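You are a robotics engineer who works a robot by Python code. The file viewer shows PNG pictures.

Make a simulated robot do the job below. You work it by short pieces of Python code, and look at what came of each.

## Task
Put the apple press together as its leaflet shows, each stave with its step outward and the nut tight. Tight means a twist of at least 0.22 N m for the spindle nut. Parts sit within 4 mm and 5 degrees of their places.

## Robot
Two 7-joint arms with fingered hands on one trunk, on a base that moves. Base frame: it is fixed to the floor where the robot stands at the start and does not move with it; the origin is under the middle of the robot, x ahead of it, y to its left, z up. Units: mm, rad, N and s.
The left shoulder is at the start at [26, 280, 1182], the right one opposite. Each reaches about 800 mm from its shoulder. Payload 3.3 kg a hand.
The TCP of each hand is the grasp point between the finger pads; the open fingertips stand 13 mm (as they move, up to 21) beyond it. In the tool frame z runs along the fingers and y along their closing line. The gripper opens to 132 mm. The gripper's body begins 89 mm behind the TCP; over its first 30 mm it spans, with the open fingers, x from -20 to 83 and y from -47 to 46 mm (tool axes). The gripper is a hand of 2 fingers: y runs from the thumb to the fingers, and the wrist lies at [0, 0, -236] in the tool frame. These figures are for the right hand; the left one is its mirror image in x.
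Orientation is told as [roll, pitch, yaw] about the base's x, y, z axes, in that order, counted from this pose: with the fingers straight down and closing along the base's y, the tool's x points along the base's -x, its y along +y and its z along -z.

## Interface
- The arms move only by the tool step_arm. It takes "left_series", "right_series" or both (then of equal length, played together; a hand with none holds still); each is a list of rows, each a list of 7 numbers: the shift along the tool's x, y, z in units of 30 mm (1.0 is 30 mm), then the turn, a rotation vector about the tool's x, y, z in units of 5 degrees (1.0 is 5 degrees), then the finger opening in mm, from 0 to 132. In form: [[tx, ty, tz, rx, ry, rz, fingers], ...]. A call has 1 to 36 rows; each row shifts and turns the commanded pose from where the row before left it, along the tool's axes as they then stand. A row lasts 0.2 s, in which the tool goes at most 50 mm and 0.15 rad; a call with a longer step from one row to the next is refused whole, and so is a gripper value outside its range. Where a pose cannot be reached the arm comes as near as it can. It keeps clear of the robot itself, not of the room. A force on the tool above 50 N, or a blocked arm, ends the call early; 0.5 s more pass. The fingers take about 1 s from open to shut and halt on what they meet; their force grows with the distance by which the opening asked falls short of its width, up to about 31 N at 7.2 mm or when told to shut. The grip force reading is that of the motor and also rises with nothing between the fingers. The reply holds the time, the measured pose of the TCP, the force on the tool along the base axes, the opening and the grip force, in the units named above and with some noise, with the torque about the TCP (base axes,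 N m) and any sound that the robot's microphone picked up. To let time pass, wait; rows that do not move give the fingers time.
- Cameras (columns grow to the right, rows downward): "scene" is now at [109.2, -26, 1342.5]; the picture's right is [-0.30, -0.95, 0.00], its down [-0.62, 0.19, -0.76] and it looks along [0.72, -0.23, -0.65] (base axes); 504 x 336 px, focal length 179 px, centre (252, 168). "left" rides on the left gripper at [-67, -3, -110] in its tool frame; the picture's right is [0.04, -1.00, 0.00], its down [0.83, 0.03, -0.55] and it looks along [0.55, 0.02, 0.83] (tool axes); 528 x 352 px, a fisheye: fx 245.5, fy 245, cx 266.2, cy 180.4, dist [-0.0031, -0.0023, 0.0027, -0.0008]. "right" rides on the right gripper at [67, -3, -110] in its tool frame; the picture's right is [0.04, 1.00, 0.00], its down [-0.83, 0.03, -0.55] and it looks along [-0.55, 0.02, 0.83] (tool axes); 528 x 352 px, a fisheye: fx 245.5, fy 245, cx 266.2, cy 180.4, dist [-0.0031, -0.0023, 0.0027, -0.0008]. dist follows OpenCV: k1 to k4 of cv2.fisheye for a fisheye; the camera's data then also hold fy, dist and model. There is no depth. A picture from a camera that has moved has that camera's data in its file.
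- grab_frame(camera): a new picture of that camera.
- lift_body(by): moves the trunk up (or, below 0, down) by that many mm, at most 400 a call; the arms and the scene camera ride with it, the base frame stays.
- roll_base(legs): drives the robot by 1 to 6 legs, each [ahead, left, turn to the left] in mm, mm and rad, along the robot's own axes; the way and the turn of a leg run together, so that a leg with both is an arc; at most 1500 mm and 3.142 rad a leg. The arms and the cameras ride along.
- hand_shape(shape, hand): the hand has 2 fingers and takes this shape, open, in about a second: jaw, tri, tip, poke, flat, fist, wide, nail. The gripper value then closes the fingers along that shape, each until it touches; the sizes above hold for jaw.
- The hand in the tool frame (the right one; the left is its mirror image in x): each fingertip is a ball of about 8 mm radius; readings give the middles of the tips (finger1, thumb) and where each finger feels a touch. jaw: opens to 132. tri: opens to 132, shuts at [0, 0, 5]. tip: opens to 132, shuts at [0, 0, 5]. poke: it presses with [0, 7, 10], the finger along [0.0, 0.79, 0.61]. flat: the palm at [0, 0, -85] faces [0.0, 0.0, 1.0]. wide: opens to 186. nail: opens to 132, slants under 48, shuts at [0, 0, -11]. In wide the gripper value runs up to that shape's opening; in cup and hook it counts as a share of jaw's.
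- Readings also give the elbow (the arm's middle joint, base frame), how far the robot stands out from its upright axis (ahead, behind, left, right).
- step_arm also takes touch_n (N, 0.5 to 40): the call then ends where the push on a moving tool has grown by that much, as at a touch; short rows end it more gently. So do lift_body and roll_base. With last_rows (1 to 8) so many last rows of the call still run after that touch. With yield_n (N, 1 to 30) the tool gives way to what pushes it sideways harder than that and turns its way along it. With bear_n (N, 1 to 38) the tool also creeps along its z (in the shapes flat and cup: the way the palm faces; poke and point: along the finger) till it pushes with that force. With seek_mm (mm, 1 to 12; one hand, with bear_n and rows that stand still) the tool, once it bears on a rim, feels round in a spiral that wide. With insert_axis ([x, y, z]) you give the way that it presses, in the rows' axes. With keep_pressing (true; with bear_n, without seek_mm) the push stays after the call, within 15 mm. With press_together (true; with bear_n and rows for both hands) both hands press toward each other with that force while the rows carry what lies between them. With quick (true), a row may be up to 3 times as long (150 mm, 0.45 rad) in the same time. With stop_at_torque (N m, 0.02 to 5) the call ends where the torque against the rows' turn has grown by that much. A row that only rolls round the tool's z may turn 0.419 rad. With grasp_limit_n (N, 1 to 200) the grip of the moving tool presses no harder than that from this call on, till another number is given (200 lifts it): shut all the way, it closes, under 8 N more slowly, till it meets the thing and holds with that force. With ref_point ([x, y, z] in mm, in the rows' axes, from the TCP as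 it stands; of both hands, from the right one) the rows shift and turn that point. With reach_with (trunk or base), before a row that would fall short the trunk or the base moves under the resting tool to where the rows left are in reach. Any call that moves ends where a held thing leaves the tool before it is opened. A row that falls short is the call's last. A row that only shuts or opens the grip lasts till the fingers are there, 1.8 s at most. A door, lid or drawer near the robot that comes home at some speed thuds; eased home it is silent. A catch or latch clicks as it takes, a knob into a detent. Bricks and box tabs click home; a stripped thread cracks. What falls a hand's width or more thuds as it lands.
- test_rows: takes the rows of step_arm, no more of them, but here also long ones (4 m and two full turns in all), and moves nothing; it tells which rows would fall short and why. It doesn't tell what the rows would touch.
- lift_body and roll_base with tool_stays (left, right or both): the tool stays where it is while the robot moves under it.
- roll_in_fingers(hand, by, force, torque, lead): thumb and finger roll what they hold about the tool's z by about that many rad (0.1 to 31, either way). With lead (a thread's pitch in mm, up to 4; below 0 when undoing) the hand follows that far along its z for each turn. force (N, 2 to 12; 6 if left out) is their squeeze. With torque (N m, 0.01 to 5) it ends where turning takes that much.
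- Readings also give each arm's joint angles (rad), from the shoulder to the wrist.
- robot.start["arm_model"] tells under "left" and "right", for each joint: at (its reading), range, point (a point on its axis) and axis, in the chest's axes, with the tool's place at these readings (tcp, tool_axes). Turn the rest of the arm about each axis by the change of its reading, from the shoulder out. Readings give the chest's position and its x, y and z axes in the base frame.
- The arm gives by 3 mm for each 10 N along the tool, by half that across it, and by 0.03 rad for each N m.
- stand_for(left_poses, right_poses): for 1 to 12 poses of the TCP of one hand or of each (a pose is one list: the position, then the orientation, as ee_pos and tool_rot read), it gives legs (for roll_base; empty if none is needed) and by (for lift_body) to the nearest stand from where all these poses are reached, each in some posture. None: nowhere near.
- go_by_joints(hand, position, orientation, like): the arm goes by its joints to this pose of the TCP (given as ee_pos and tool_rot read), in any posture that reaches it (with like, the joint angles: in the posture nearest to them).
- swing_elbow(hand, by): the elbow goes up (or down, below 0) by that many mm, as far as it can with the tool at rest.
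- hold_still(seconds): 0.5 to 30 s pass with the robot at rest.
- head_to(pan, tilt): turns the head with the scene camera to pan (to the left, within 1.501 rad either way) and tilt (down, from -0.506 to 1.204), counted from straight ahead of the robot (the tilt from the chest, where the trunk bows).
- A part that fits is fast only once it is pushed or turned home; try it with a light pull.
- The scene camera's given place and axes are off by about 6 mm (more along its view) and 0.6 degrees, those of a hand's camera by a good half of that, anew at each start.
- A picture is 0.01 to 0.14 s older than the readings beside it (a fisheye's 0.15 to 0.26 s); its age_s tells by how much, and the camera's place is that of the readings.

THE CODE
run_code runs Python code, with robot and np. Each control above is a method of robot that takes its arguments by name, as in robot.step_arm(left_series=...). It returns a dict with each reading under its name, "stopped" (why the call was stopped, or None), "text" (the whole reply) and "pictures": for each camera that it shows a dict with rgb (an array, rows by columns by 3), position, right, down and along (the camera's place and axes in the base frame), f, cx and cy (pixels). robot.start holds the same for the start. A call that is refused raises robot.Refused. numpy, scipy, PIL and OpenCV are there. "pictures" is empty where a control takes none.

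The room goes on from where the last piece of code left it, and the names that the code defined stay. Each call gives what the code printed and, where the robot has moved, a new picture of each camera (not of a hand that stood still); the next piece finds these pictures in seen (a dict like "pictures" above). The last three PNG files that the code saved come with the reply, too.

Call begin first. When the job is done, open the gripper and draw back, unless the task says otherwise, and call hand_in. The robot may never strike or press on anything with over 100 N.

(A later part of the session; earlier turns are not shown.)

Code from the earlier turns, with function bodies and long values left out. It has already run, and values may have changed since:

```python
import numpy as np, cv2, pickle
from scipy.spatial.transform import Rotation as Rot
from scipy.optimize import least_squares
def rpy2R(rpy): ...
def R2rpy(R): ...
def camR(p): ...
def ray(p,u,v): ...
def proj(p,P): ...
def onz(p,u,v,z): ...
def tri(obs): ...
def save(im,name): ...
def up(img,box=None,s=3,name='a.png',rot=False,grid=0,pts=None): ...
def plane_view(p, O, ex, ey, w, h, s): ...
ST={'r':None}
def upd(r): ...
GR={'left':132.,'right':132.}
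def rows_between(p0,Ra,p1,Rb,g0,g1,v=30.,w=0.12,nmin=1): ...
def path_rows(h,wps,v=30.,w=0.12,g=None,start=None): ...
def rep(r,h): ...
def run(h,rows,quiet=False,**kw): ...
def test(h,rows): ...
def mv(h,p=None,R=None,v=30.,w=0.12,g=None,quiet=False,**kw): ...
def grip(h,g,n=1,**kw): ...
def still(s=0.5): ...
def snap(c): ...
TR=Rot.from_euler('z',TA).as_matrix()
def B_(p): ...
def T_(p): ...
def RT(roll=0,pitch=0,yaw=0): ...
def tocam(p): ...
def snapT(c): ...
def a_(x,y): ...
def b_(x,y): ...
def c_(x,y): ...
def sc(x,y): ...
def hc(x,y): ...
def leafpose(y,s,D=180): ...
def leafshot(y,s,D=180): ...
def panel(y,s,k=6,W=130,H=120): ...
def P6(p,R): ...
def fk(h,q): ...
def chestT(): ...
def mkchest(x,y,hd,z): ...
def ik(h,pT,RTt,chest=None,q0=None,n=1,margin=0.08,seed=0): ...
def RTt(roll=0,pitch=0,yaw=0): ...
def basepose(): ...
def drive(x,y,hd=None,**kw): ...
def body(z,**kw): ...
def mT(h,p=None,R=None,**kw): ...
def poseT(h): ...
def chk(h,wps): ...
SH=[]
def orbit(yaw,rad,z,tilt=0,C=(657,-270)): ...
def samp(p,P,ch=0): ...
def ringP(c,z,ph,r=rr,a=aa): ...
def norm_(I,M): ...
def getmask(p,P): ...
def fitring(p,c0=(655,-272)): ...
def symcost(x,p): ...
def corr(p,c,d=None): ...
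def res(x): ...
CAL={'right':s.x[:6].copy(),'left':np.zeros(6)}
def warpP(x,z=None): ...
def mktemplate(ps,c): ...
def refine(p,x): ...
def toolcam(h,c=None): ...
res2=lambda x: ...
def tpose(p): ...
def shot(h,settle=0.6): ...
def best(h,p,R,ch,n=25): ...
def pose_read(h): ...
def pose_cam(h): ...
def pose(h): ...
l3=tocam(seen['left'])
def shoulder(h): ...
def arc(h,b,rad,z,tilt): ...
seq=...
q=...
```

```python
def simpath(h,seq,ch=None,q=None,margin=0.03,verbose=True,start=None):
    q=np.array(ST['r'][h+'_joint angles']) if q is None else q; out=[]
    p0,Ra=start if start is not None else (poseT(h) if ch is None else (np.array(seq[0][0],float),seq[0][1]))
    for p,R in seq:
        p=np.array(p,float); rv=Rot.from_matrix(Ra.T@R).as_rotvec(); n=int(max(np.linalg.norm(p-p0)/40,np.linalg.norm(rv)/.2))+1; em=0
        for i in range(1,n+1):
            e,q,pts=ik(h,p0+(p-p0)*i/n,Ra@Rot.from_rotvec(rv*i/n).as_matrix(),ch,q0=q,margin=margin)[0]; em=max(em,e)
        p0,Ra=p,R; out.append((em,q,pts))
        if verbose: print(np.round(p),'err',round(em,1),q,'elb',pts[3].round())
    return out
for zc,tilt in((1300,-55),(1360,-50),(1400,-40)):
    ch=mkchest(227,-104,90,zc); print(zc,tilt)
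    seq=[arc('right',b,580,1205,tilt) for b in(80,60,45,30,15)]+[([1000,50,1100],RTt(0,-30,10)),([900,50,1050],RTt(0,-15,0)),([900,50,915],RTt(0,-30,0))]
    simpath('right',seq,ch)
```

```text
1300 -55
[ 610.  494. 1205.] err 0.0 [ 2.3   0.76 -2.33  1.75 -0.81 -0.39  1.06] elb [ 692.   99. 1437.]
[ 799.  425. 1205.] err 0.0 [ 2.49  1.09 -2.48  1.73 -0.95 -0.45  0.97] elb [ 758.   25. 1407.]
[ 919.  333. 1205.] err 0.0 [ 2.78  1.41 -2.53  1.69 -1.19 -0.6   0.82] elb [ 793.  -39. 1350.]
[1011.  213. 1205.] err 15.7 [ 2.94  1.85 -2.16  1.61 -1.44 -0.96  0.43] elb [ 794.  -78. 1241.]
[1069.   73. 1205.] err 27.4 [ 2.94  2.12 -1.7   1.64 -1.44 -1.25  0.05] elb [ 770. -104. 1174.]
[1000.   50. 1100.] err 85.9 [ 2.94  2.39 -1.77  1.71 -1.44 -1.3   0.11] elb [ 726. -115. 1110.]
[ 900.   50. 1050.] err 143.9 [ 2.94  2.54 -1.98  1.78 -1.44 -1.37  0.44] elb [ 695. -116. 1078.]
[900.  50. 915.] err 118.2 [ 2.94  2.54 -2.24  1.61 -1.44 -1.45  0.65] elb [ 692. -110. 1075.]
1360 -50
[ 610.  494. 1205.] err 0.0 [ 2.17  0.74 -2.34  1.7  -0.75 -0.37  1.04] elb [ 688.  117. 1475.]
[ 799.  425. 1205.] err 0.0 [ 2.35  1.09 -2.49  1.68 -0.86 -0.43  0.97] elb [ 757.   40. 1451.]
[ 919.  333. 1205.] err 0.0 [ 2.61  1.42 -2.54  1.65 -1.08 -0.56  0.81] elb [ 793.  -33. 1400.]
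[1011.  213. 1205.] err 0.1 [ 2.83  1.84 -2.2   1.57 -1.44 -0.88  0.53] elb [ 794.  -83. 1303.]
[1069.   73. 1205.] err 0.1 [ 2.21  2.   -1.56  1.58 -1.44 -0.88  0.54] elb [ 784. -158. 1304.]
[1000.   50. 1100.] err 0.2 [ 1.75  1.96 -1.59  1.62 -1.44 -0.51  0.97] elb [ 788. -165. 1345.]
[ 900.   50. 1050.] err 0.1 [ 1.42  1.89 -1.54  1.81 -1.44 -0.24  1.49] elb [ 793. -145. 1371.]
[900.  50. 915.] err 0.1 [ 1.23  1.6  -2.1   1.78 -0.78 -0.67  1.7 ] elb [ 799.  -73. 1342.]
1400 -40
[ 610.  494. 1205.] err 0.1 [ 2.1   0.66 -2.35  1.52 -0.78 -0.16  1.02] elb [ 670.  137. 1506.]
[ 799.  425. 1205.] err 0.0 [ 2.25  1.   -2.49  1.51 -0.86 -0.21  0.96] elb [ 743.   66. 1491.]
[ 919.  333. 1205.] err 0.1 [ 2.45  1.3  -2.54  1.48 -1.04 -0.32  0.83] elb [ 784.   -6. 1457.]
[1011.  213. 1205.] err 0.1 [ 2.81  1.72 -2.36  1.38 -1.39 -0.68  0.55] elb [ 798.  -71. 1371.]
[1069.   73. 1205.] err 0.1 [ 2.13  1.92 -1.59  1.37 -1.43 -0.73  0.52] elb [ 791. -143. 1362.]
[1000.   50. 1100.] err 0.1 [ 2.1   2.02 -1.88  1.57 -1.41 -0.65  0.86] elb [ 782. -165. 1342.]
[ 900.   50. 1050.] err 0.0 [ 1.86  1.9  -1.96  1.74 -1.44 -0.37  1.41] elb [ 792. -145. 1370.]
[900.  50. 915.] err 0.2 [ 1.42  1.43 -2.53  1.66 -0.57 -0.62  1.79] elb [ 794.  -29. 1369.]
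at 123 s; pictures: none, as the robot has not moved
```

```python
def elb(h): return T_(ST['r'][h+'_elbow'])
def armrep(h): print('   q',np.array(ST['r'][h+'_joint angles']),'elbow',elb(h).round(),'chest z',ST['r']['chest position'][2])
p,R=arc('right',80,560,1140,-45)
print(p,chk('right',[arc('right',85,540,1220,-20),(p,R)]))
mT('right',*arc('right',85,540,1220,-20)); armrep('right')
mT('right',p,R); armrep('right')
hs=shot('right')
body(1380); armrep('right')
seq=[arc('right',60,570,1220,-45),arc('right',45,570,1200,-40),arc('right',45,540,1080,-25),arc('right',30,520,1050,-15)]
print([np.round(s[0]) for s in seq]); print(chk('right',seq))
```

```text
[np.float64(606.0303990493869), np.float64(474.2801798409232), 1140] every row is in reach
right t 124.7 pos [ 552.68  459.89 1221.6 ] rpy [ -0.2 -19.9  85.3] F [-0.1 -0.   0.7] M [-0.04 -0.03  0.01] w 131.9 gf 0.0 STOP: None
   q [ 2.33  0.33 -2.38  1.09 -1.16  0.61  0.81] elbow [ 582.  142. 1476.] chest z 1298.2
right t 126.4 pos [ 607.76  473.76 1137.2 ] rpy [  0.2 -45.   79.5] F [-0.2 -0.3 -0.3] M [0.01 0.01 0.01] w 131.9 gf 0.0 STOP: None
   q [ 2.14  0.81 -2.15  1.75 -0.96 -0.35  1.04] elbow [ 703.  113. 1398.] chest z 1299.0
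chest [ 229.2   -94.63 1378.7 ] STOP None
   q [ 1.62  0.89 -1.33  1.67 -1.34 -0.57  0.83] elbow [ 714.  128. 1397.] chest z 1378.7
[array([ 794.,  416., 1220.]), array([ 912.,  325., 1200.]), array([ 891.,  304., 1080.]), array([ 959.,  182., 1050.])]
every row is in reach
at 129 s; pictures: scene, right, left
```

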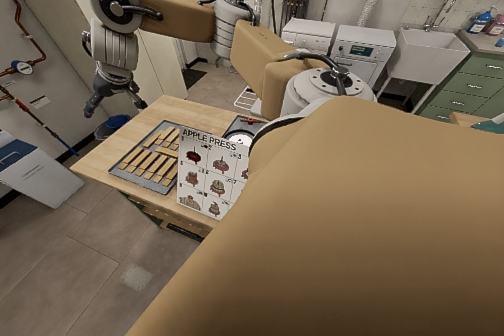

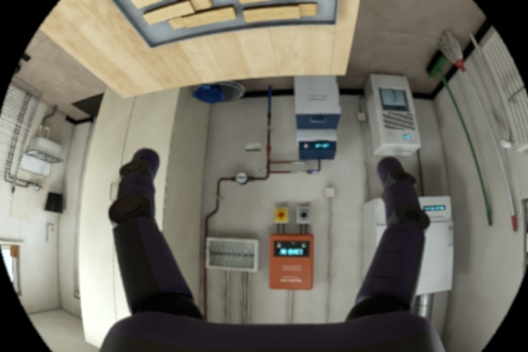

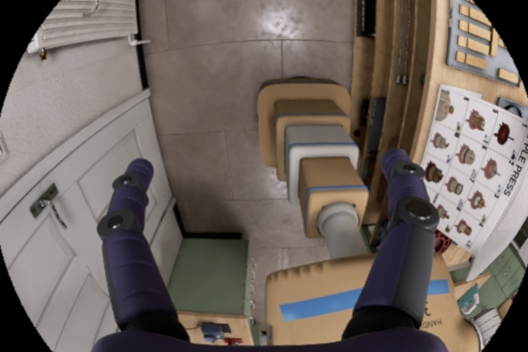

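```python
for p,R in seq[:3]:
    r=mT('right',p,R,v=25); armrep('right')
    if r['stopped'] or elb('right')[2]<1280: break
t1=shot('right')
```

```text
right t 131.1 pos [ 793.74  415.08 1219.2 ] rpy [  0.1 -45.7  60.2] F [-0.1  0.4 -0.3] M [ 0.02  0.01 -0.02] w 131.9 gf 0.1 STOP: None
   q [ 1.64  1.23 -1.35  1.64 -1.31 -0.58  0.78] elbow [ 771.   47. 1394.] chest z 1380.6
right t 132.8 pos [ 911.46  324.24 1201.5 ] rpy [  0.2 -39.6  44.7] F [-0.3 -0.2  0.9] M [-0.02  0.    0.  ] w 131.9 gf 0.0 STOP: None
   q [ 1.62  1.43 -1.31  1.5  -1.38 -0.52  0.73] elbow [ 790.   -9. 1391.] chest z 1378.9
right t 134.3 pos [ 892.87  304.07 1080.4 ] rpy [ -0.5 -25.1  45.1] F [-0.1 -0.7  0. ] M [ 0.04 -0.02 -0.02] w 131.9 gf 0.0 STOP: None
   q [ 1.42  1.36 -1.44  1.34 -1.22 -0.33  0.71] elbow [ 785.   10. 1368.] chest z 1378.4
at 135 s; pictures: scene, right
```

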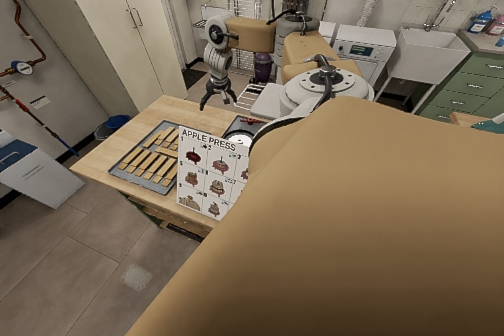

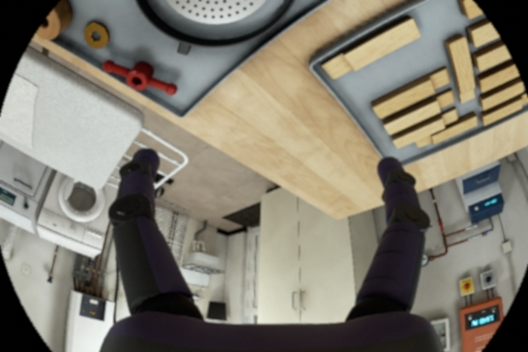

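```python
def gosafe(h,seq,v=25,shots=None,minel=1270,**kw):
    for p,R in seq:
        t=chk(h,[(p,R)])
        if 'every row' not in t: print('NOT REACHABLE',np.round(p),t); return False
        r=mT(h,p,R,v=v,**kw); armrep(h)
        if r['stopped'] or elb(h)[2]<minel: print('halt'); return False
        if shots is not None: shots.append(shot(h,0.7))
    return True
TS=[]
gosafe('right',[([880,230,1030],RTt(0,-5,20)),([870,200,1000],RTt(0,0,0)),([880,50,1000],RTt(0,0,0)),([960,50,1000],RTt(0,-5,0))],shots=TS)
for i,n in zip((1,2,3),'abc'):
    if i<len(TS): up(TS[i],(64,0,464,300),4,n+'.png',grid=20)
```

```text
right t 136.2 pos [ 879.6   230.83 1029.8 ] rpy [ 0.2 -4.9 19.8] F [-1.   0.1 -0.1] M [ 0.02 -0.04  0.01] w 131.9 gf 0.1 STOP: None
   q [ 1.41  1.28 -1.53  1.02 -1.39 -0.05  0.97] elbow [ 776.   33. 1360.] chest z 1378.4
right t 138.0 pos [ 868.97  200.17 1000.8 ] rpy [ 0.   0.2 -0.2] F [-1.   0.8  0.7] M [-0.03 -0.02  0.01] w 131.9 gf 0.0 STOP: None
   q [ 1.26  1.32 -1.48  1.03 -1.35  0.04  1.29] elbow [ 780.   18. 1353.] chest z 1378.4
right t 140.5 pos [ 879.46   47.3  1000.3 ] rpy [0.1 0.1 0.1] F [-0.5  0.3  0. ] M [-0.01  0.03  0.01] w 131.9 gf 0.1 STOP: None
   q [ 1.1   1.82 -1.59  1.59 -1.09  0.1   1.37] elbow [ 798. -117. 1396.] chest z 1377.5
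right t 142.3 pos [960.35  50.56 999.5 ] rpy [ 0.2 -4.8  0. ] F [ 0.2 -0.3 -0.4] M [-0.03  0.03  0.04] w 131.9 gf 0.1 STOP: None
   q [ 1.04  1.71 -1.55  1.2  -1.07  0.17  1.13] elbow [ 802.  -90. 1385.] chest z 1376.4
at 143 s; pictures: scene, right, a.png, b.png, c.png
```

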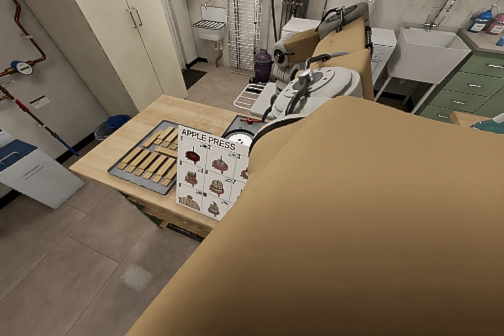

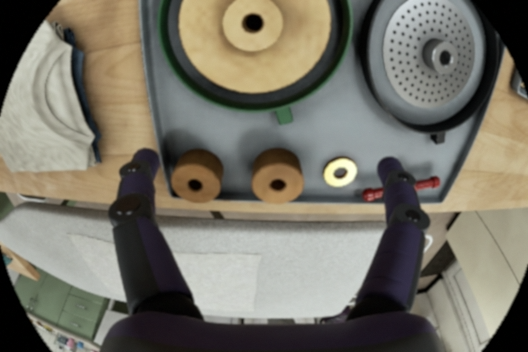

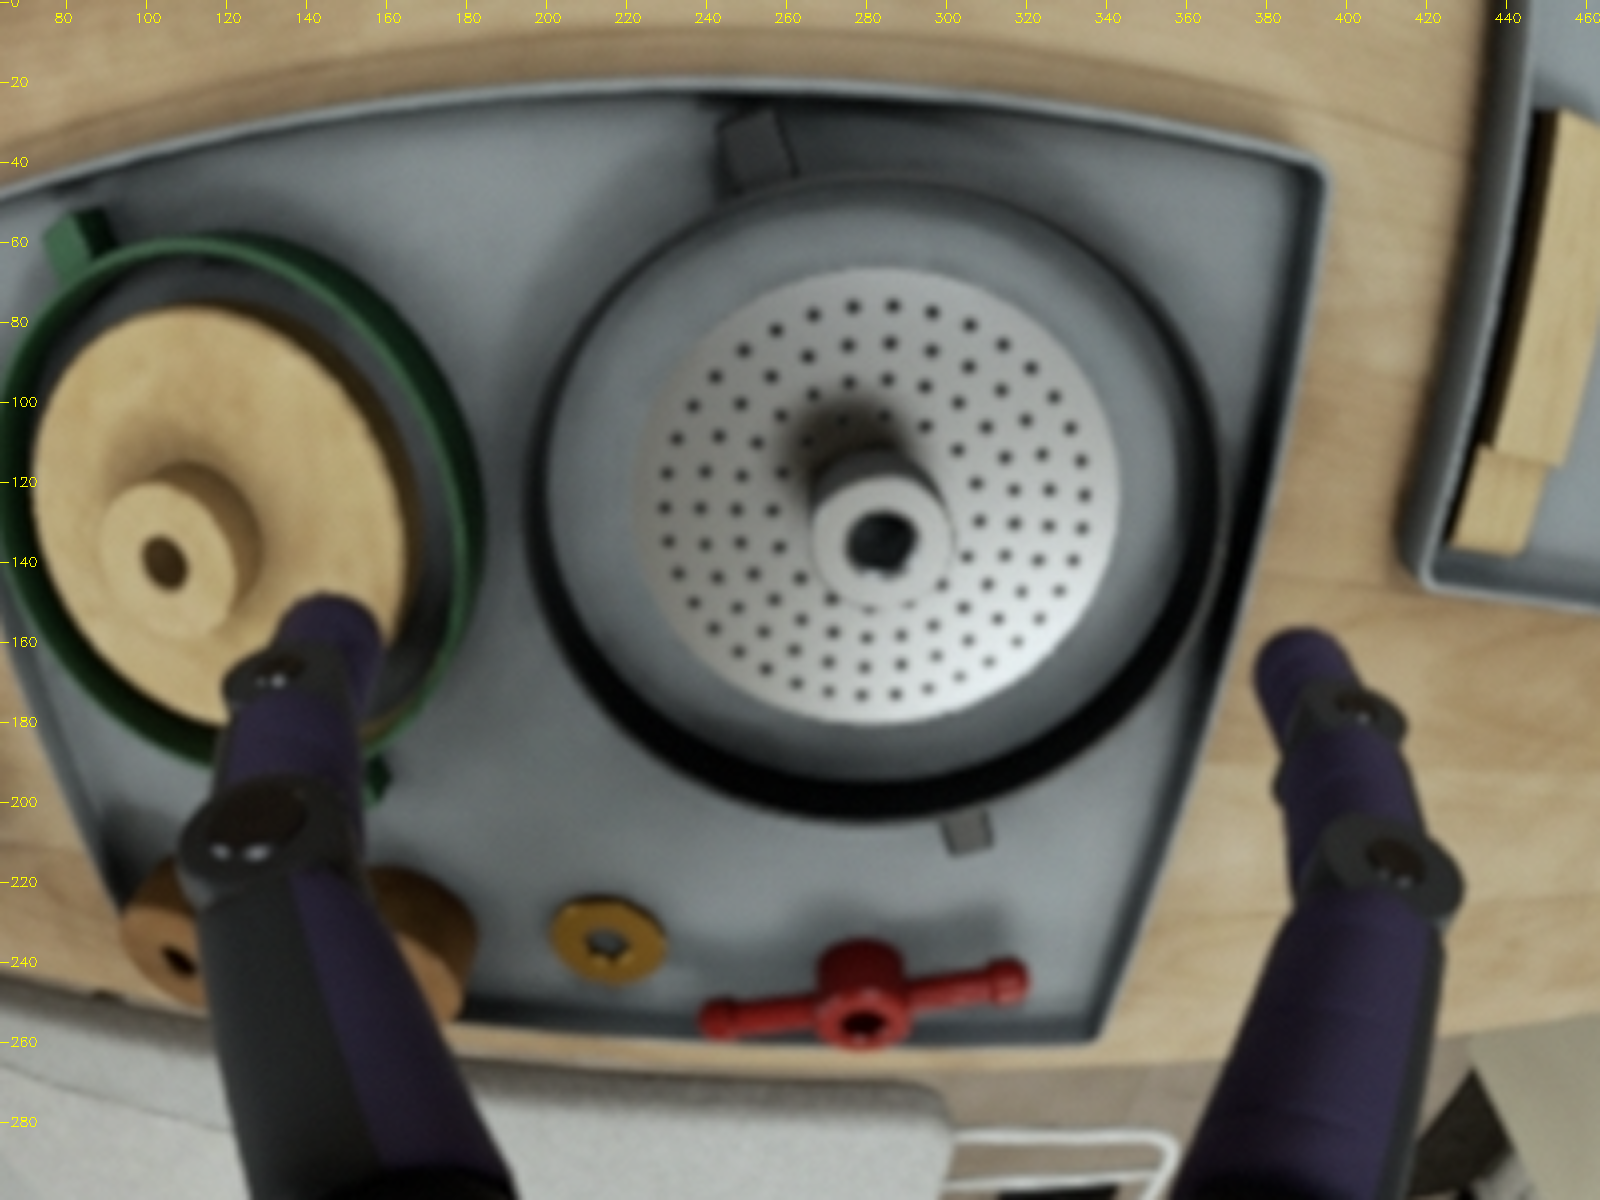

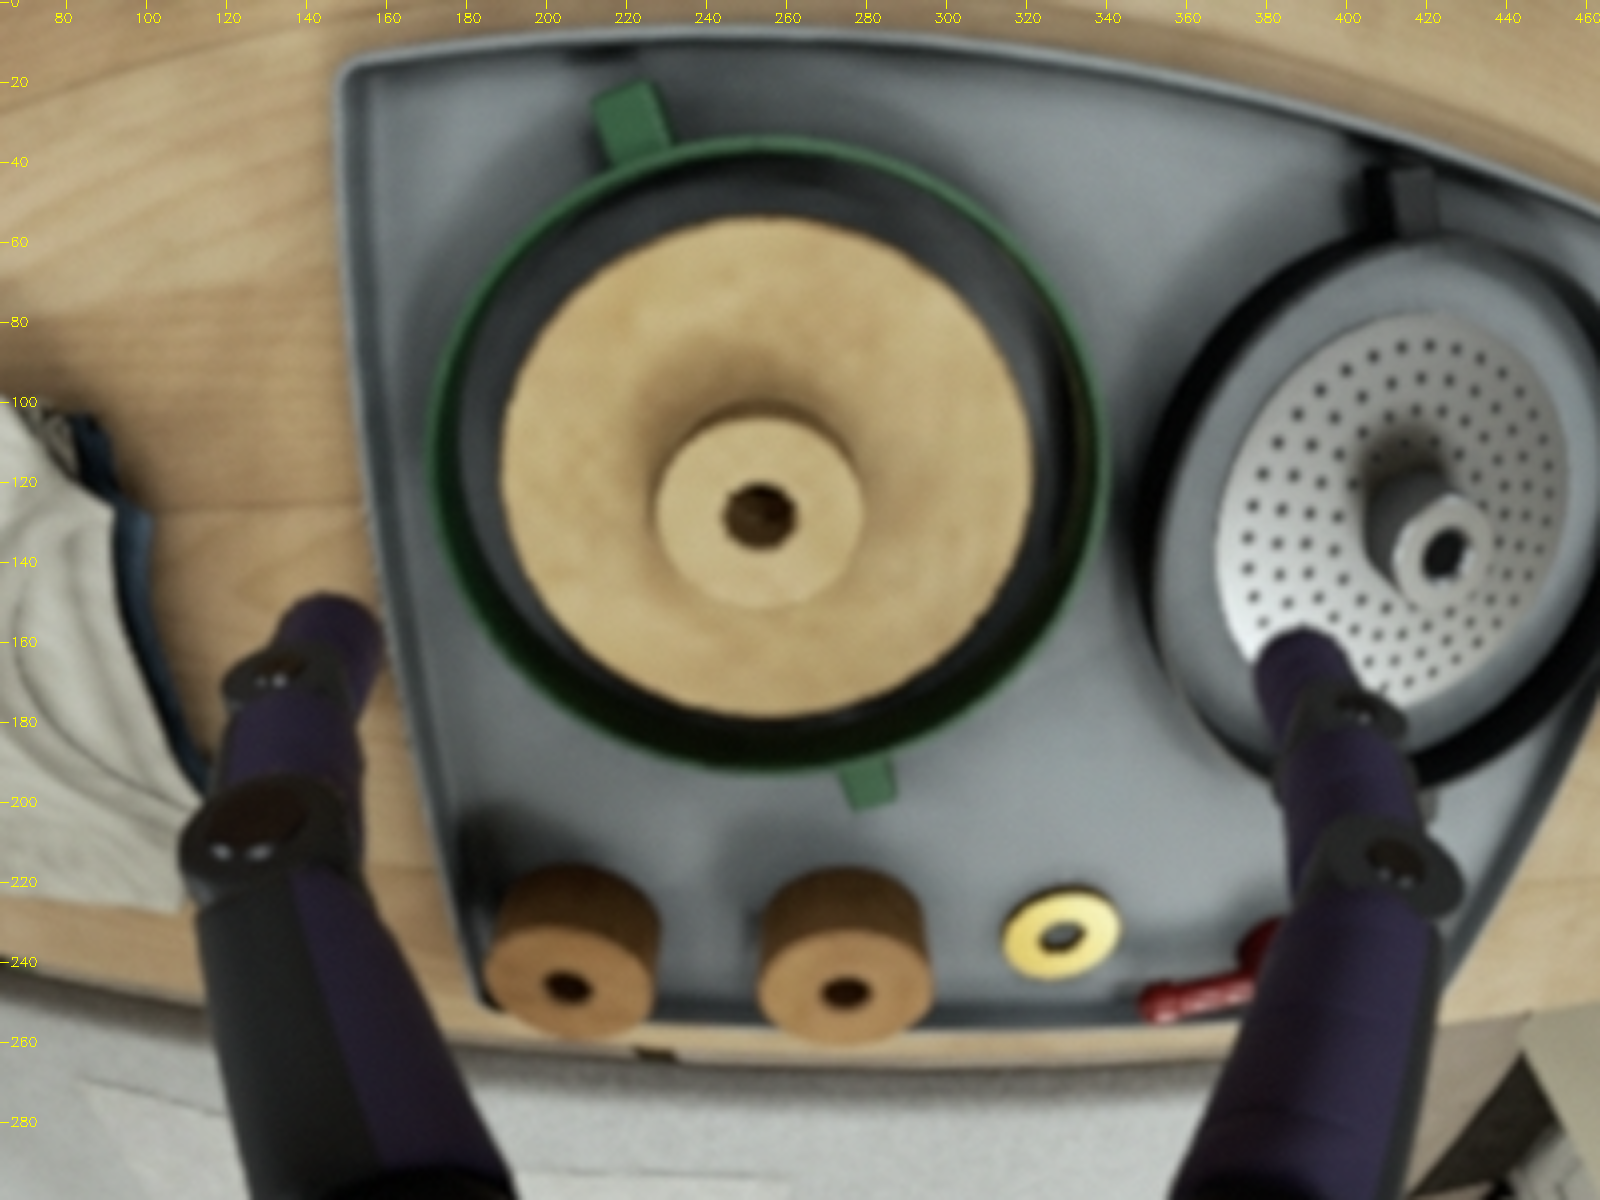

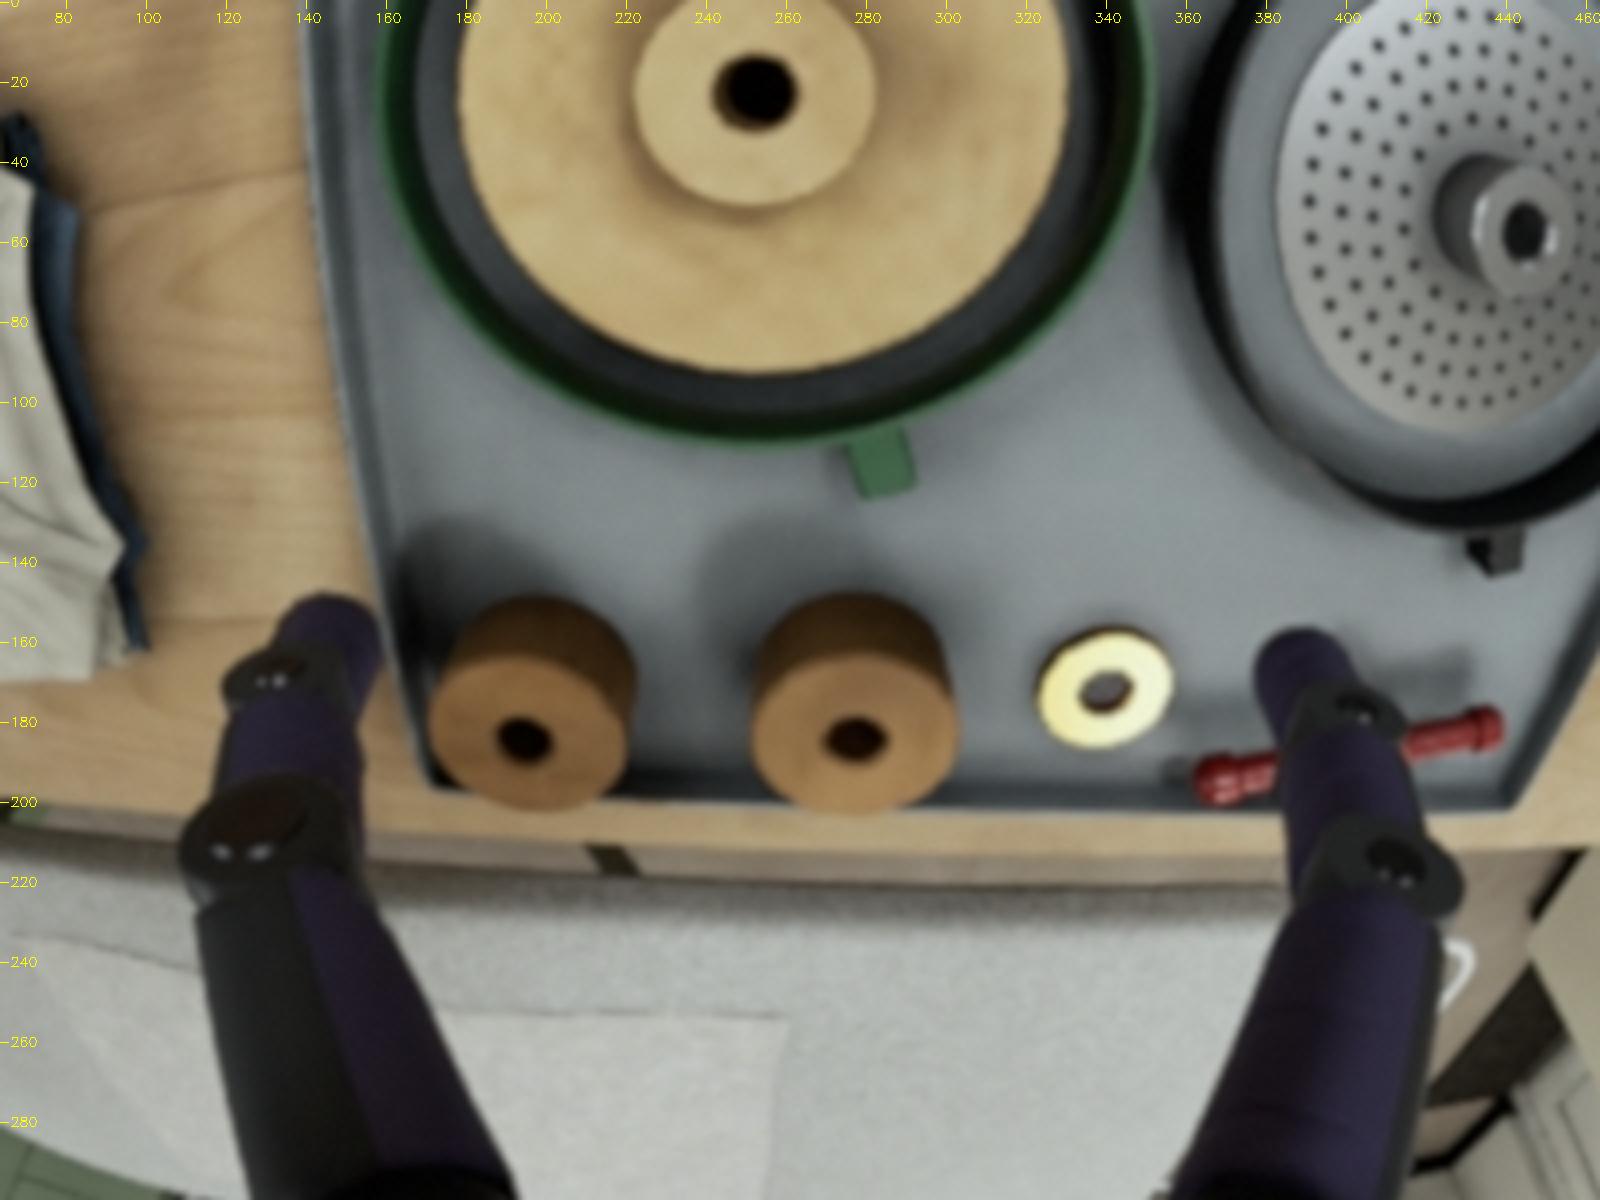

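```python
def px(i,x,y): return (TS[i],64+x/4-.5,y/4-.5)
for n,o in [('drain hole',[px(1,881,543),px(2,1444,555),px(3,1525,233)]),('press hole',[px(1,165,562),px(2,760,516),px(3,756,93)]),
 ('blockA hole',[px(2,567,987),px(3,525,741),px(1,180,962)]),('blockB hole',[px(2,846,992),px(3,855,740)]),('washer',[px(1,607,944),px(2,1061,936),px(3,1105,690)]),
 ('nut knob R',[px(1,720,1018),px(2,1160,1002),px(3,1217,780)]),('nut knob L',[px(1,1010,981),px(3,1485,729)]),
 ('green lug far a',[px(2,851,811),px(3,867,498)]),('green lug far b',[px(2,897,798),px(3,917,485)]),('green lug near a',[px(1,42,238),px(2,591,98)]),('green lug near b',[px(1,72,212),px(2,648,81)]),
 ('black lug near a',[px(1,719,127),px(2,1391,171)]),('black lug near b',[px(1,772,110),px(2,1432,168)]),('black far a',[px(1,951,856),px(3,1488,576)]),('black far b',[px(1,993,845),px(3,1522,568)]),
 ('tray corner BR',[px(2,478,1010),px(3,425,785)]),('tray corner BL',[px(1,1100,1042),px(3,1515,808)]),
 ]:
    print(n,*tri(o))
def circ(obs,x0,z=None):
    def f(x):
        zz=x[3] if z is None else z
        return [np.linalg.norm(onz(p,u,v,zz)[:2]-x[:2])-x[2] for p,u,v in obs]
    s=least_squares(f,x0 if z is None else x0[:3]); return s.x,np.abs(s.fun).max().round(1)
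print('drain disc',circ([px(1,880,266),px(1,1119,490),px(1,880,724),px(1,636,500),px(2,1217,530),px(2,1430,312),px(2,1568,470),px(3,1277,190),px(3,1465,434)],[890,220,60,885]))
print('press disc',circ([px(2,760,215),px(2,500,465),px(2,1033,470),px(2,765,718),px(3,459,90),px(3,1069,85),px(3,760,374),px(1,33,480),px(1,190,305)],[890,40,60,895]))
print('press hub',circ([px(2,760,416),px(2,656,513),px(2,863,513),px(2,760,608),px(3,635,95),px(3,877,90),px(3,757,206)],[890,40,20,915]))
print('drain hub',circ([px(1,881,475),px(1,812,541),px(1,952,541),px(1,881,608),px(2,1395,562),px(2,1455,495),px(3,1472,232),px(3,1520,166)],[890,220,15,915]))
print('green outer top',circ([px(2,765,136),px(2,424,455),px(2,1111,460),px(2,765,774),px(3,374,100),px(3,1160,95),px(3,760,448),px(1,175,237),px(1,470,540)],[890,40,80,905]))
print('black outer top',circ([px(1,880,173),px(1,524,505),px(1,1228,505),px(1,865,828),px(2,1152,570),px(3,1450,533)],[890,220,85,905]))
print('blockB top',circ([px(2,846,930),px(2,758,992),px(2,934,990),px(2,846,1047),px(3,855,655),px(3,751,738),px(3,960,735),px(3,855,815)],[1050,70,28,915]))
print('washer',circ([px(2,1003,940),px(2,1121,930),px(2,1060,980),px(3,1037,700),px(3,1173,683),px(3,1098,748),px(3,1112,632),px(1,550,935),px(1,668,948),px(1,612,985)],[1050,150,20,885]))
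```

```text
drain hole [890.18 215.45 903.93] [1.2, 0.4, 0.8]
press hole [888.91  36.15 917.31] [0.9, 0.5, 0.6]
blockA hole [1045.86  -23.18  912.76] [0.3, 0.5, 0.5]
blockB hole [1044.17   63.7   911.59] [0.3, 0.4]
washer [1042.22  136.43  887.85] [0.7, 0.5, 0.5]
nut knob R [1064.21  175.09  900.26] [1.1, 0.6, 1.0]
nut knob L [1042.37  270.67  900.07] [0.5, 0.6]
green lug far a [980.5   62.15 901.37] [0.3, 0.4]
green lug far b [978.22  74.41 897.87] [0.1, 0.1]
green lug near a [800.64  -1.8  899.21] [0.1, 0.2]
green lug near b [796.66  10.04 898.89] [0.5, 0.6]
black lug near a [796.29 176.41 900.17] [0.1, 0.1]
black lug near b [792.55 187.24 901.32] [0.2, 0.2]
black far a [987.52 243.47 899.78] [0.5, 0.4]
black far b [983.12 255.34 900.04] [0.6, 0.6]
tray corner BR [1069.56  -58.97  906.43] [0.1, 0.1]
tray corner BL [1082.57  313.22  895.5 ] [0.3, 0.3]
drain disc (array([890.54, 216.76,  62.23, 883.57]), np.float64(1.2))
press disc (array([889.32,  36.26,  62.62, 898.9 ]), np.float64(0.8))
press hub (array([889.53,  36.08,  22.12, 916.71]), np.float64(0.1))
drain hub (array([889.72, 215.55,  16.34, 903.39]), np.float64(0.8))
green outer top (array([888.73,  36.4 ,  80.17, 901.68]), np.float64(1.0))
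black outer top (array([890.58, 216.03,  85.56, 900.77]), np.float64(0.1))
blockB top (array([1043.52,   63.79,   27.09,  912.45]), np.float64(0.7))
washer (array([1043.13,  137.08,   20.47,  888.19]), np.float64(2.2))
at 143 s; pictures: none, as the robot has not moved
```

```python
gosafe('right',[([880,200,990],RTt(0,-10,25))])
ims=[]
for g in (100,70,55,44,32,12,0):
    r=grip('right',g,quiet=True); r=still(.5); print(g,r['right_width'],r['right_fingertips'],r['right_gripper_force'])
    if g in(55,32,12,0): ims.append(up(shot('right',0),(130,90,400,340),3,None))
save(np.vstack([np.hstack(ims[:2]),np.hstack(ims[2:])]),'a.png')
grip('right',56)
```

```text
right t 145.0 pos [880.82 199.3  989.1 ] rpy [ -0.3 -10.1  24.6] F [-0.8  0.  -0.1] M [ 0.03  0.03 -0.05] w 131.9 gf 0.1 STOP: None
   q [ 1.16  1.42 -1.46  1.32 -1.18 -0.14  1.04] elbow [ 794.  -12. 1355.] chest z 1378.5
100 97.5 [[0.1, 58.4, 4.7], [-0.4, -59.5, 4.1]] 0.1
70 69.3 [[-0.3, 43.5, 5.7], [-0.4, -44.6, 3.9]] 0.0
55 55.4 [[0.1, 36.1, 5.6], [0.0, -35.4, 3.7]] 0.1
44 43.6 [[-0.3, 29.4, 6.1], [0.3, -29.9, 4.1]] 0.0
32 33.5 [[0.4, 24.6, 4.7], [0.7, -25.0, 3.9]] 0.0
12 11.9 [[0.2, 13.8, 4.3], [0.0, -14.5, 4.9]] 0.0
0 0.1 [[-0.3, 5.7, 4.7], [-0.7, -4.1, 4.0]] 30.8
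right t 157.4 pos [880.85 199.2  989.1 ] rpy [ -0.2 -10.1  24.6] F [ 0.  -0.5  0.3] M [ 0.    0.02 -0.01] w 55.9 gf 0.1 STOP: None
at 157 s; pictures: scene, right, a.png
```

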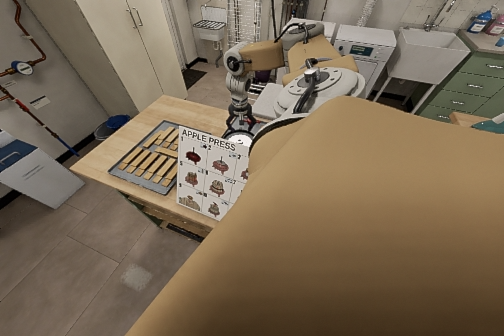

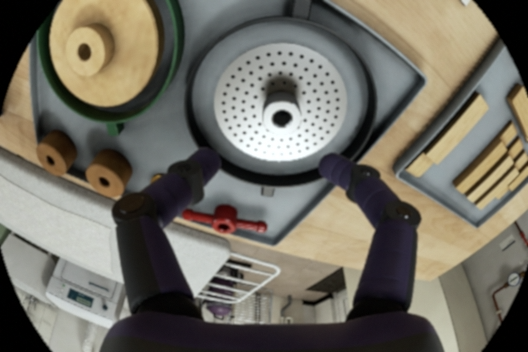

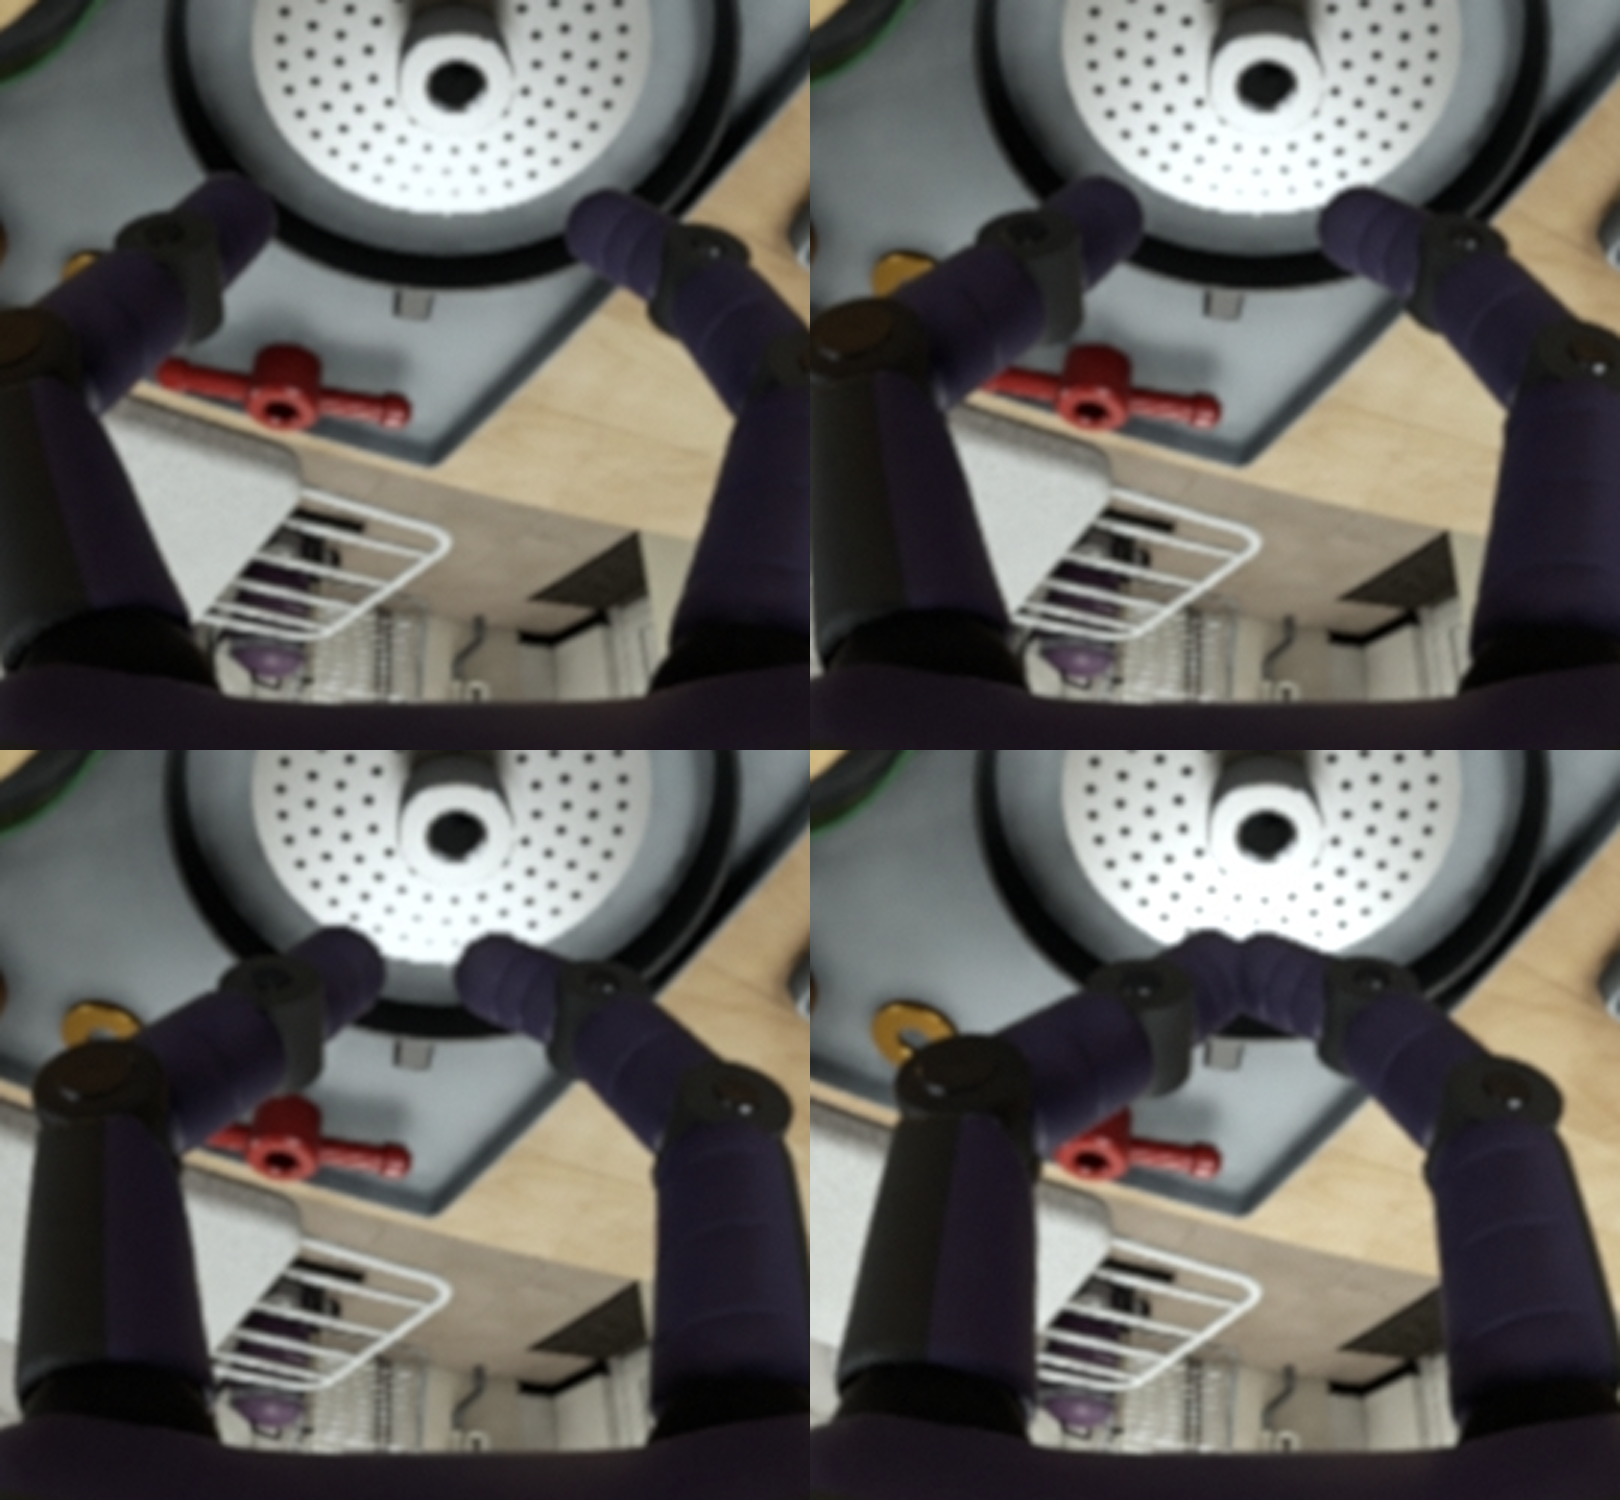

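```python
d1=corr(SH[-1],CAL['right'])
print(tri([px(1,881,543),px(2,1444,555),px(3,1525,233),(d1,130+457/3-.5,90+85/3-.5)]))
TIPZ=4.6
def tcp_for(tip,R): return np.array(tip,float)-TIPZ*R[:,2]
def fine(h,tip,R,tol=.4,n=3,**kw):
    for i in range(n):
        p,Rc=pose_cam(h); p=T_(p);Rc=TR.T@Rc
        e=tcp_for(tip,R)-p; ea=np.degrees(np.linalg.norm(Rot.from_matrix(Rc.T@R).as_rotvec()))
        if np.linalg.norm(e)<tol and ea<.3: break
        rows=rows_between(p,Rc,tcp_for(tip,R),R,GR[h],GR[h],kw.get('v',15),.1)
        r=run(h,rows+[[0,0,0,0,0,0,GR[h]]]*2,quiet=True,**{k:v for k,v in kw.items() if k!='v'})
        if r['stopped']: return False
    return True
def tippos(h):
    p,Rc=pose_cam(h); p=T_(p);Rc=TR.T@Rc; return p+TIPZ*Rc[:,2],Rc
Rg=RTt(0,-30,25); HUB=np.array([890,215.6,897.])
gosafe('right',[(tcp_for(HUB+[0,0,35],Rg),Rg)])
fine('right',HUB+[0,0,30],Rg); print(tippos('right')[0])
d2=shot('right',.5)
th=np.radians(np.arange(0,360,20)); 
def cpts(c,r,z): return np.stack([c[0]+r*np.cos(th),c[1]+r*np.sin(th),np.full(len(th),float(z))],1)
up(d2,(130,10,400,260),4,'a.png',grid=20,pts=proj(d2,np.vstack([cpts(HUB,16,904),cpts(HUB,62,885),[[890,215.6,904]]])))
```

```text
(array([890.3 , 215.63, 903.96]), [1.4, 0.2, 0.7, 0.7])
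right t 158.5 pos [886.92 216.26 934.8 ] rpy [  0.1 -29.8  25.2] F [-1.1 -0.2  0.2] M [-0.04  0.    0.03] w 55.9 gf 0.0 STOP: None
   q [ 0.94  1.38 -1.58  1.53 -0.75 -0.58  1.19] elbow [ 790.  -11. 1331.] chest z 1378.5
[889.63 215.71 926.51]
at 161 s; pictures: scene, right, a.png
```

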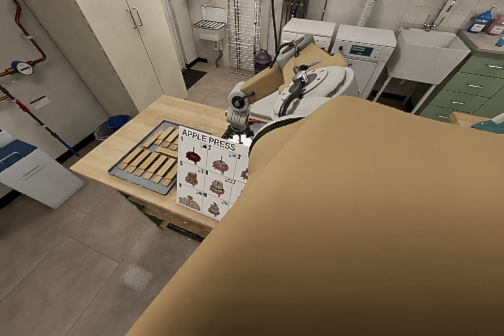

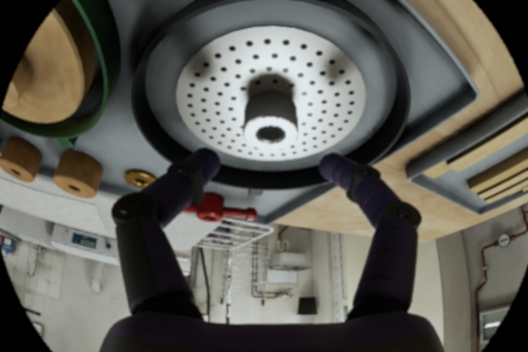

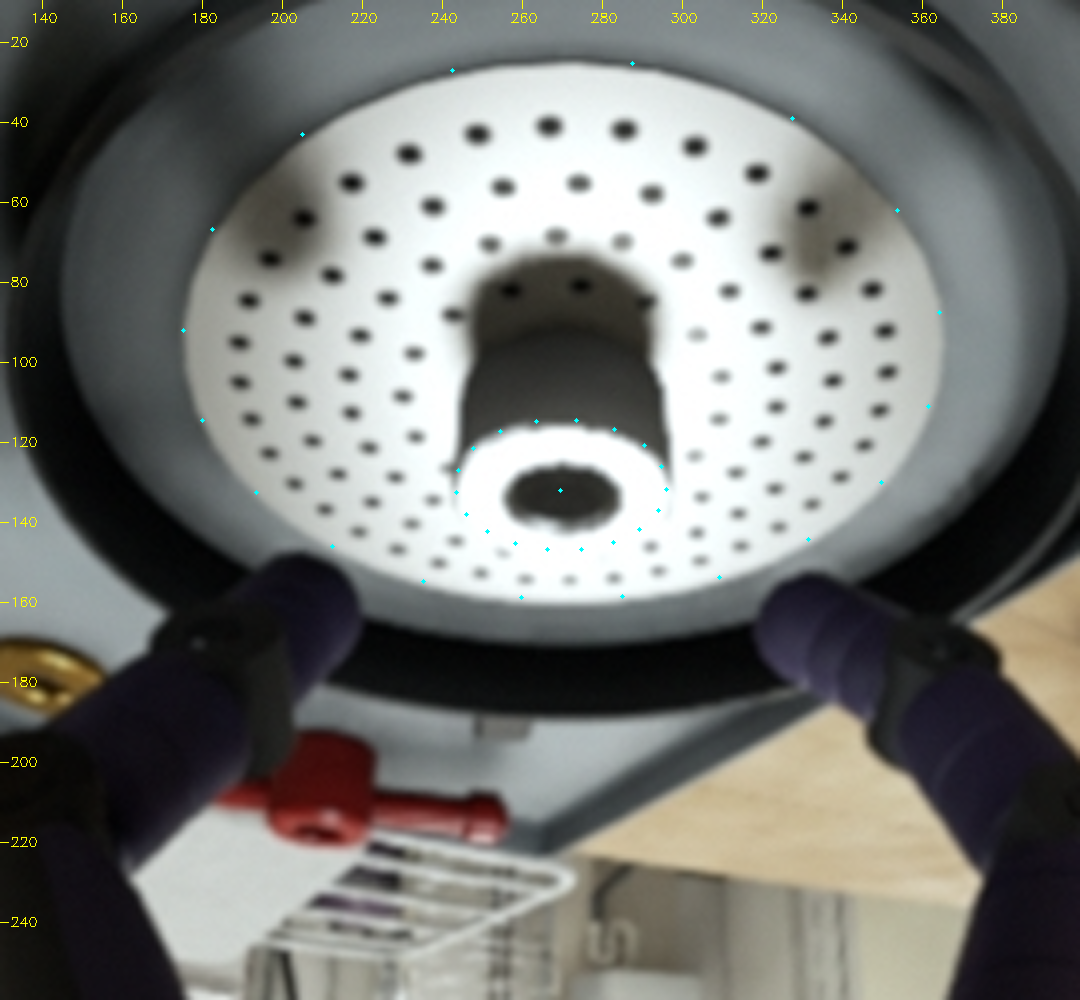

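```python
HUB=np.array([890.4,215.7,897.5])
ok=fine('right',HUB,Rg,touch_n=4); print(ok,tippos('right')[0]); armrep('right')
if ok:
    r=grip('right',0,grasp_limit_n=22); print(r['text'])
    d3=shot('right',.3)
    fine('right',HUB+[0,0,30],Rg,v=6,n=1)
    r=still(1); rep(r,'right')
    d4=shot('right',0)
    save(np.hstack([up(d,(130,10,400,260),3,None) for d in (d3,d4)]),'a.png')
```

```text
True [888.89 214.58 898.8 ]
   q [ 0.87  1.31 -1.6   1.44 -0.64 -0.57  1.17] elbow [ 780.   -2. 1313.] chest z 1378.5
right t 166.4 pos [887.72 213.88 902.7 ] rpy [  0.2 -30.   24.8] F [ 0.2  0.3 -0.3] M [0.04 0.02 0.  ] w 28.5 gf 21.9 STOP: None
time_s: 166.4
left_ee_pos: [111.7, 312.5, 1348.8]
left_tool_rot: [0.002, 0.002, 1.331]
left_contact_force: [0.0, -0.2, 1.0]
left_mean force: [0.22, -0.07, -0.07]
left_moment: [0.0, 0.01, 0.03]
left_width: 131.9
left_gripper_force: 0.1
left_shape: jaw
left_fingertips: [[0.2, 73.4, 5.8], [0.6, -75.1, 5.1]]
left_joint angles: [2.578, -0.01, -2.552, 1.241, -1.084, 1.236, -2.112]
left_elbow: [-12.1, 100.1, 1614.0]
right_ee_pos: [913.1, -6.0, 902.7]
right_tool_rot: [0.003, -0.524, 0.189]
right_contact_force: [0.3, 0.2, -0.3]
right_mean force: [-0.05, -0.17, 0.11]
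right_moment: [0.04, 0.01, 0.0]
right_width: 28.5
right_gripper_force: 21.9
right_shape: jaw
right_fingertips: [[0.1, 22.1, 4.5], [0.1, -19.7, 4.3]]
right_touch: [[-0.2, 17.3, 4.1], [0.4, -15.9, 3.7]]
right_joint angles: [0.866, 1.312, -1.602, 1.436, -0.637, -0.571, 1.173]
right_elbow: [756.9, -186.5, 1312.2]
right joints allow a turn about the tool's z of: [1.92, -4.363]
trunk travel left (down, up): [-661.0, 100.0]
robot x, y, heading: [194.3, -155.2, 1.332]
stands out: [522.0, 308.0, 338.0, 685.0]
chest position: [199.7, -148.8, 1378.4]
chest axes: [[0.2363, 0.9717, -0.0046], [-0.9717, 0.2363, 0.0023], [0.0033, 0.0039, 1.0]]
head pan, tilt: [-1.203, 0.902]
Traceback (most recent call last):
  File "code40", line 6, in <module>
    d3=shot('right',.3)
  File "code27", line 5, in shot
    if settle: still(settle)
               ~~~~~^^^^^^^^
Refused: 0.3 is not a number from 0.5 to 30
at 166 s; pictures: scene, right
```

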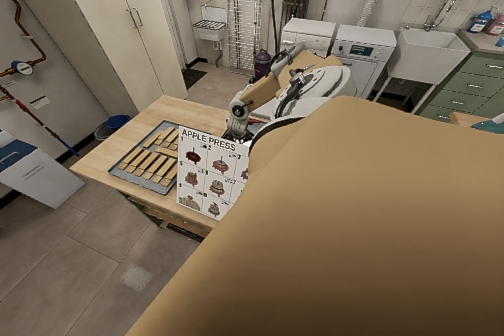

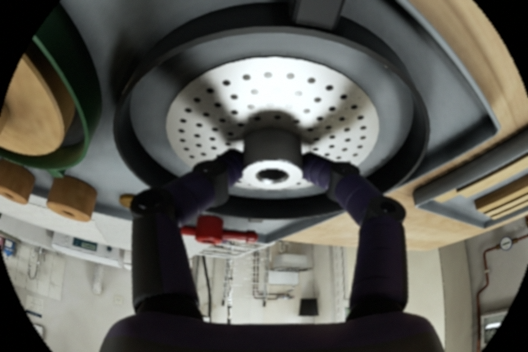

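```python
def shot(h,settle=0.5):
    if settle: still(max(.5,settle))
    p=snapT(h); p['h']=h; p['tcp'],p['Rt']=tpose(p); SH.append(p); return corr(p,CAL[h])
def rel(h,dT,R,v=10,pad=2,quiet=True,**kw):
    rows=rows_between(np.zeros(3),R,np.array(dT,float),R,GR[h],GR[h],v,.1)
    return run(h,rows+[[0,0,0,0,0,0,GR[h]]]*pad,quiet=quiet,**kw)
d3=shot('right')
log=[]
for i in range(10):
    r=rel('right',[0,0,5],Rg,v=5); d=shot('right',.5)
    log.append(np.r_[d['tcp']-[0,0,5*(i+1)],np.degrees(R2rpy(d['Rt'])),T_(ST['r']['right_ee_pos'])-[0,0,5*(i+1)],np.degrees(R2rpy(TR.T@rpy2R(ST['r']['right_tool_rot']))),ST['r']['right_contact_force'][2]])
print(np.array(log)); print(np.std(log,0)); print(ST['r'].get('right_mean force'),ST['r']['right_width'])
save(np.hstack([up(x,(130,10,400,260),3,None) for x in (d3,d)]),'a.png')
```

```text
[[888.16 214.94 901.93   0.03 -30.15  24.8  888.15 214.2  903.     0.17 -30.02  24.75  -2.2 ]
 [888.71 215.66 902.59   0.09 -30.03  24.89 888.3  214.03 904.1    0.17 -30.02  24.75  -1.1 ]
 [887.58 213.25 903.62   0.11 -30.04  24.83 886.99 212.67 903.     0.17 -30.02  24.75  -1.7 ]
 [886.94 215.12 903.15   0.05 -30.06  24.87 887.38 214.42 902.7    0.17 -30.02  24.75  -1.1 ]
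 [888.67 214.64 902.74   0.12 -30.05  24.87 888.15 214.2  903.9    0.17 -30.02  24.75  -2.3 ]
 [886.89 214.33 903.16   0.04 -30.01  24.85 887.82 216.38 903.1    0.17 -30.02  24.75  -1.5 ]
 [887.94 214.3  902.92   0.09 -30.04  24.87 887.31 215.53 900.5    0.17 -30.02  24.75  -2.  ]
 [889.4  215.32 901.87  -0.06 -30.07  24.93 887.5  214.76 902.1    0.17 -30.02  24.75  -1.2 ]
 [888.58 214.03 901.89   0.14 -30.02  24.86 888.2  214.83 902.2    0.17 -30.02  24.75  -2.1 ]
 [887.08 214.21 901.78   0.06 -30.02  24.96 887.79 215.65 903.5    0.17 -30.02  24.75  -2.  ]]
[0.81 0.67 0.63 0.06 0.04 0.04 0.43 0.98 0.99 0.   0.   0.   0.44]
[0.01, -0.02, -1.59] 28.0
at 179 s; pictures: scene, right, a.png
```

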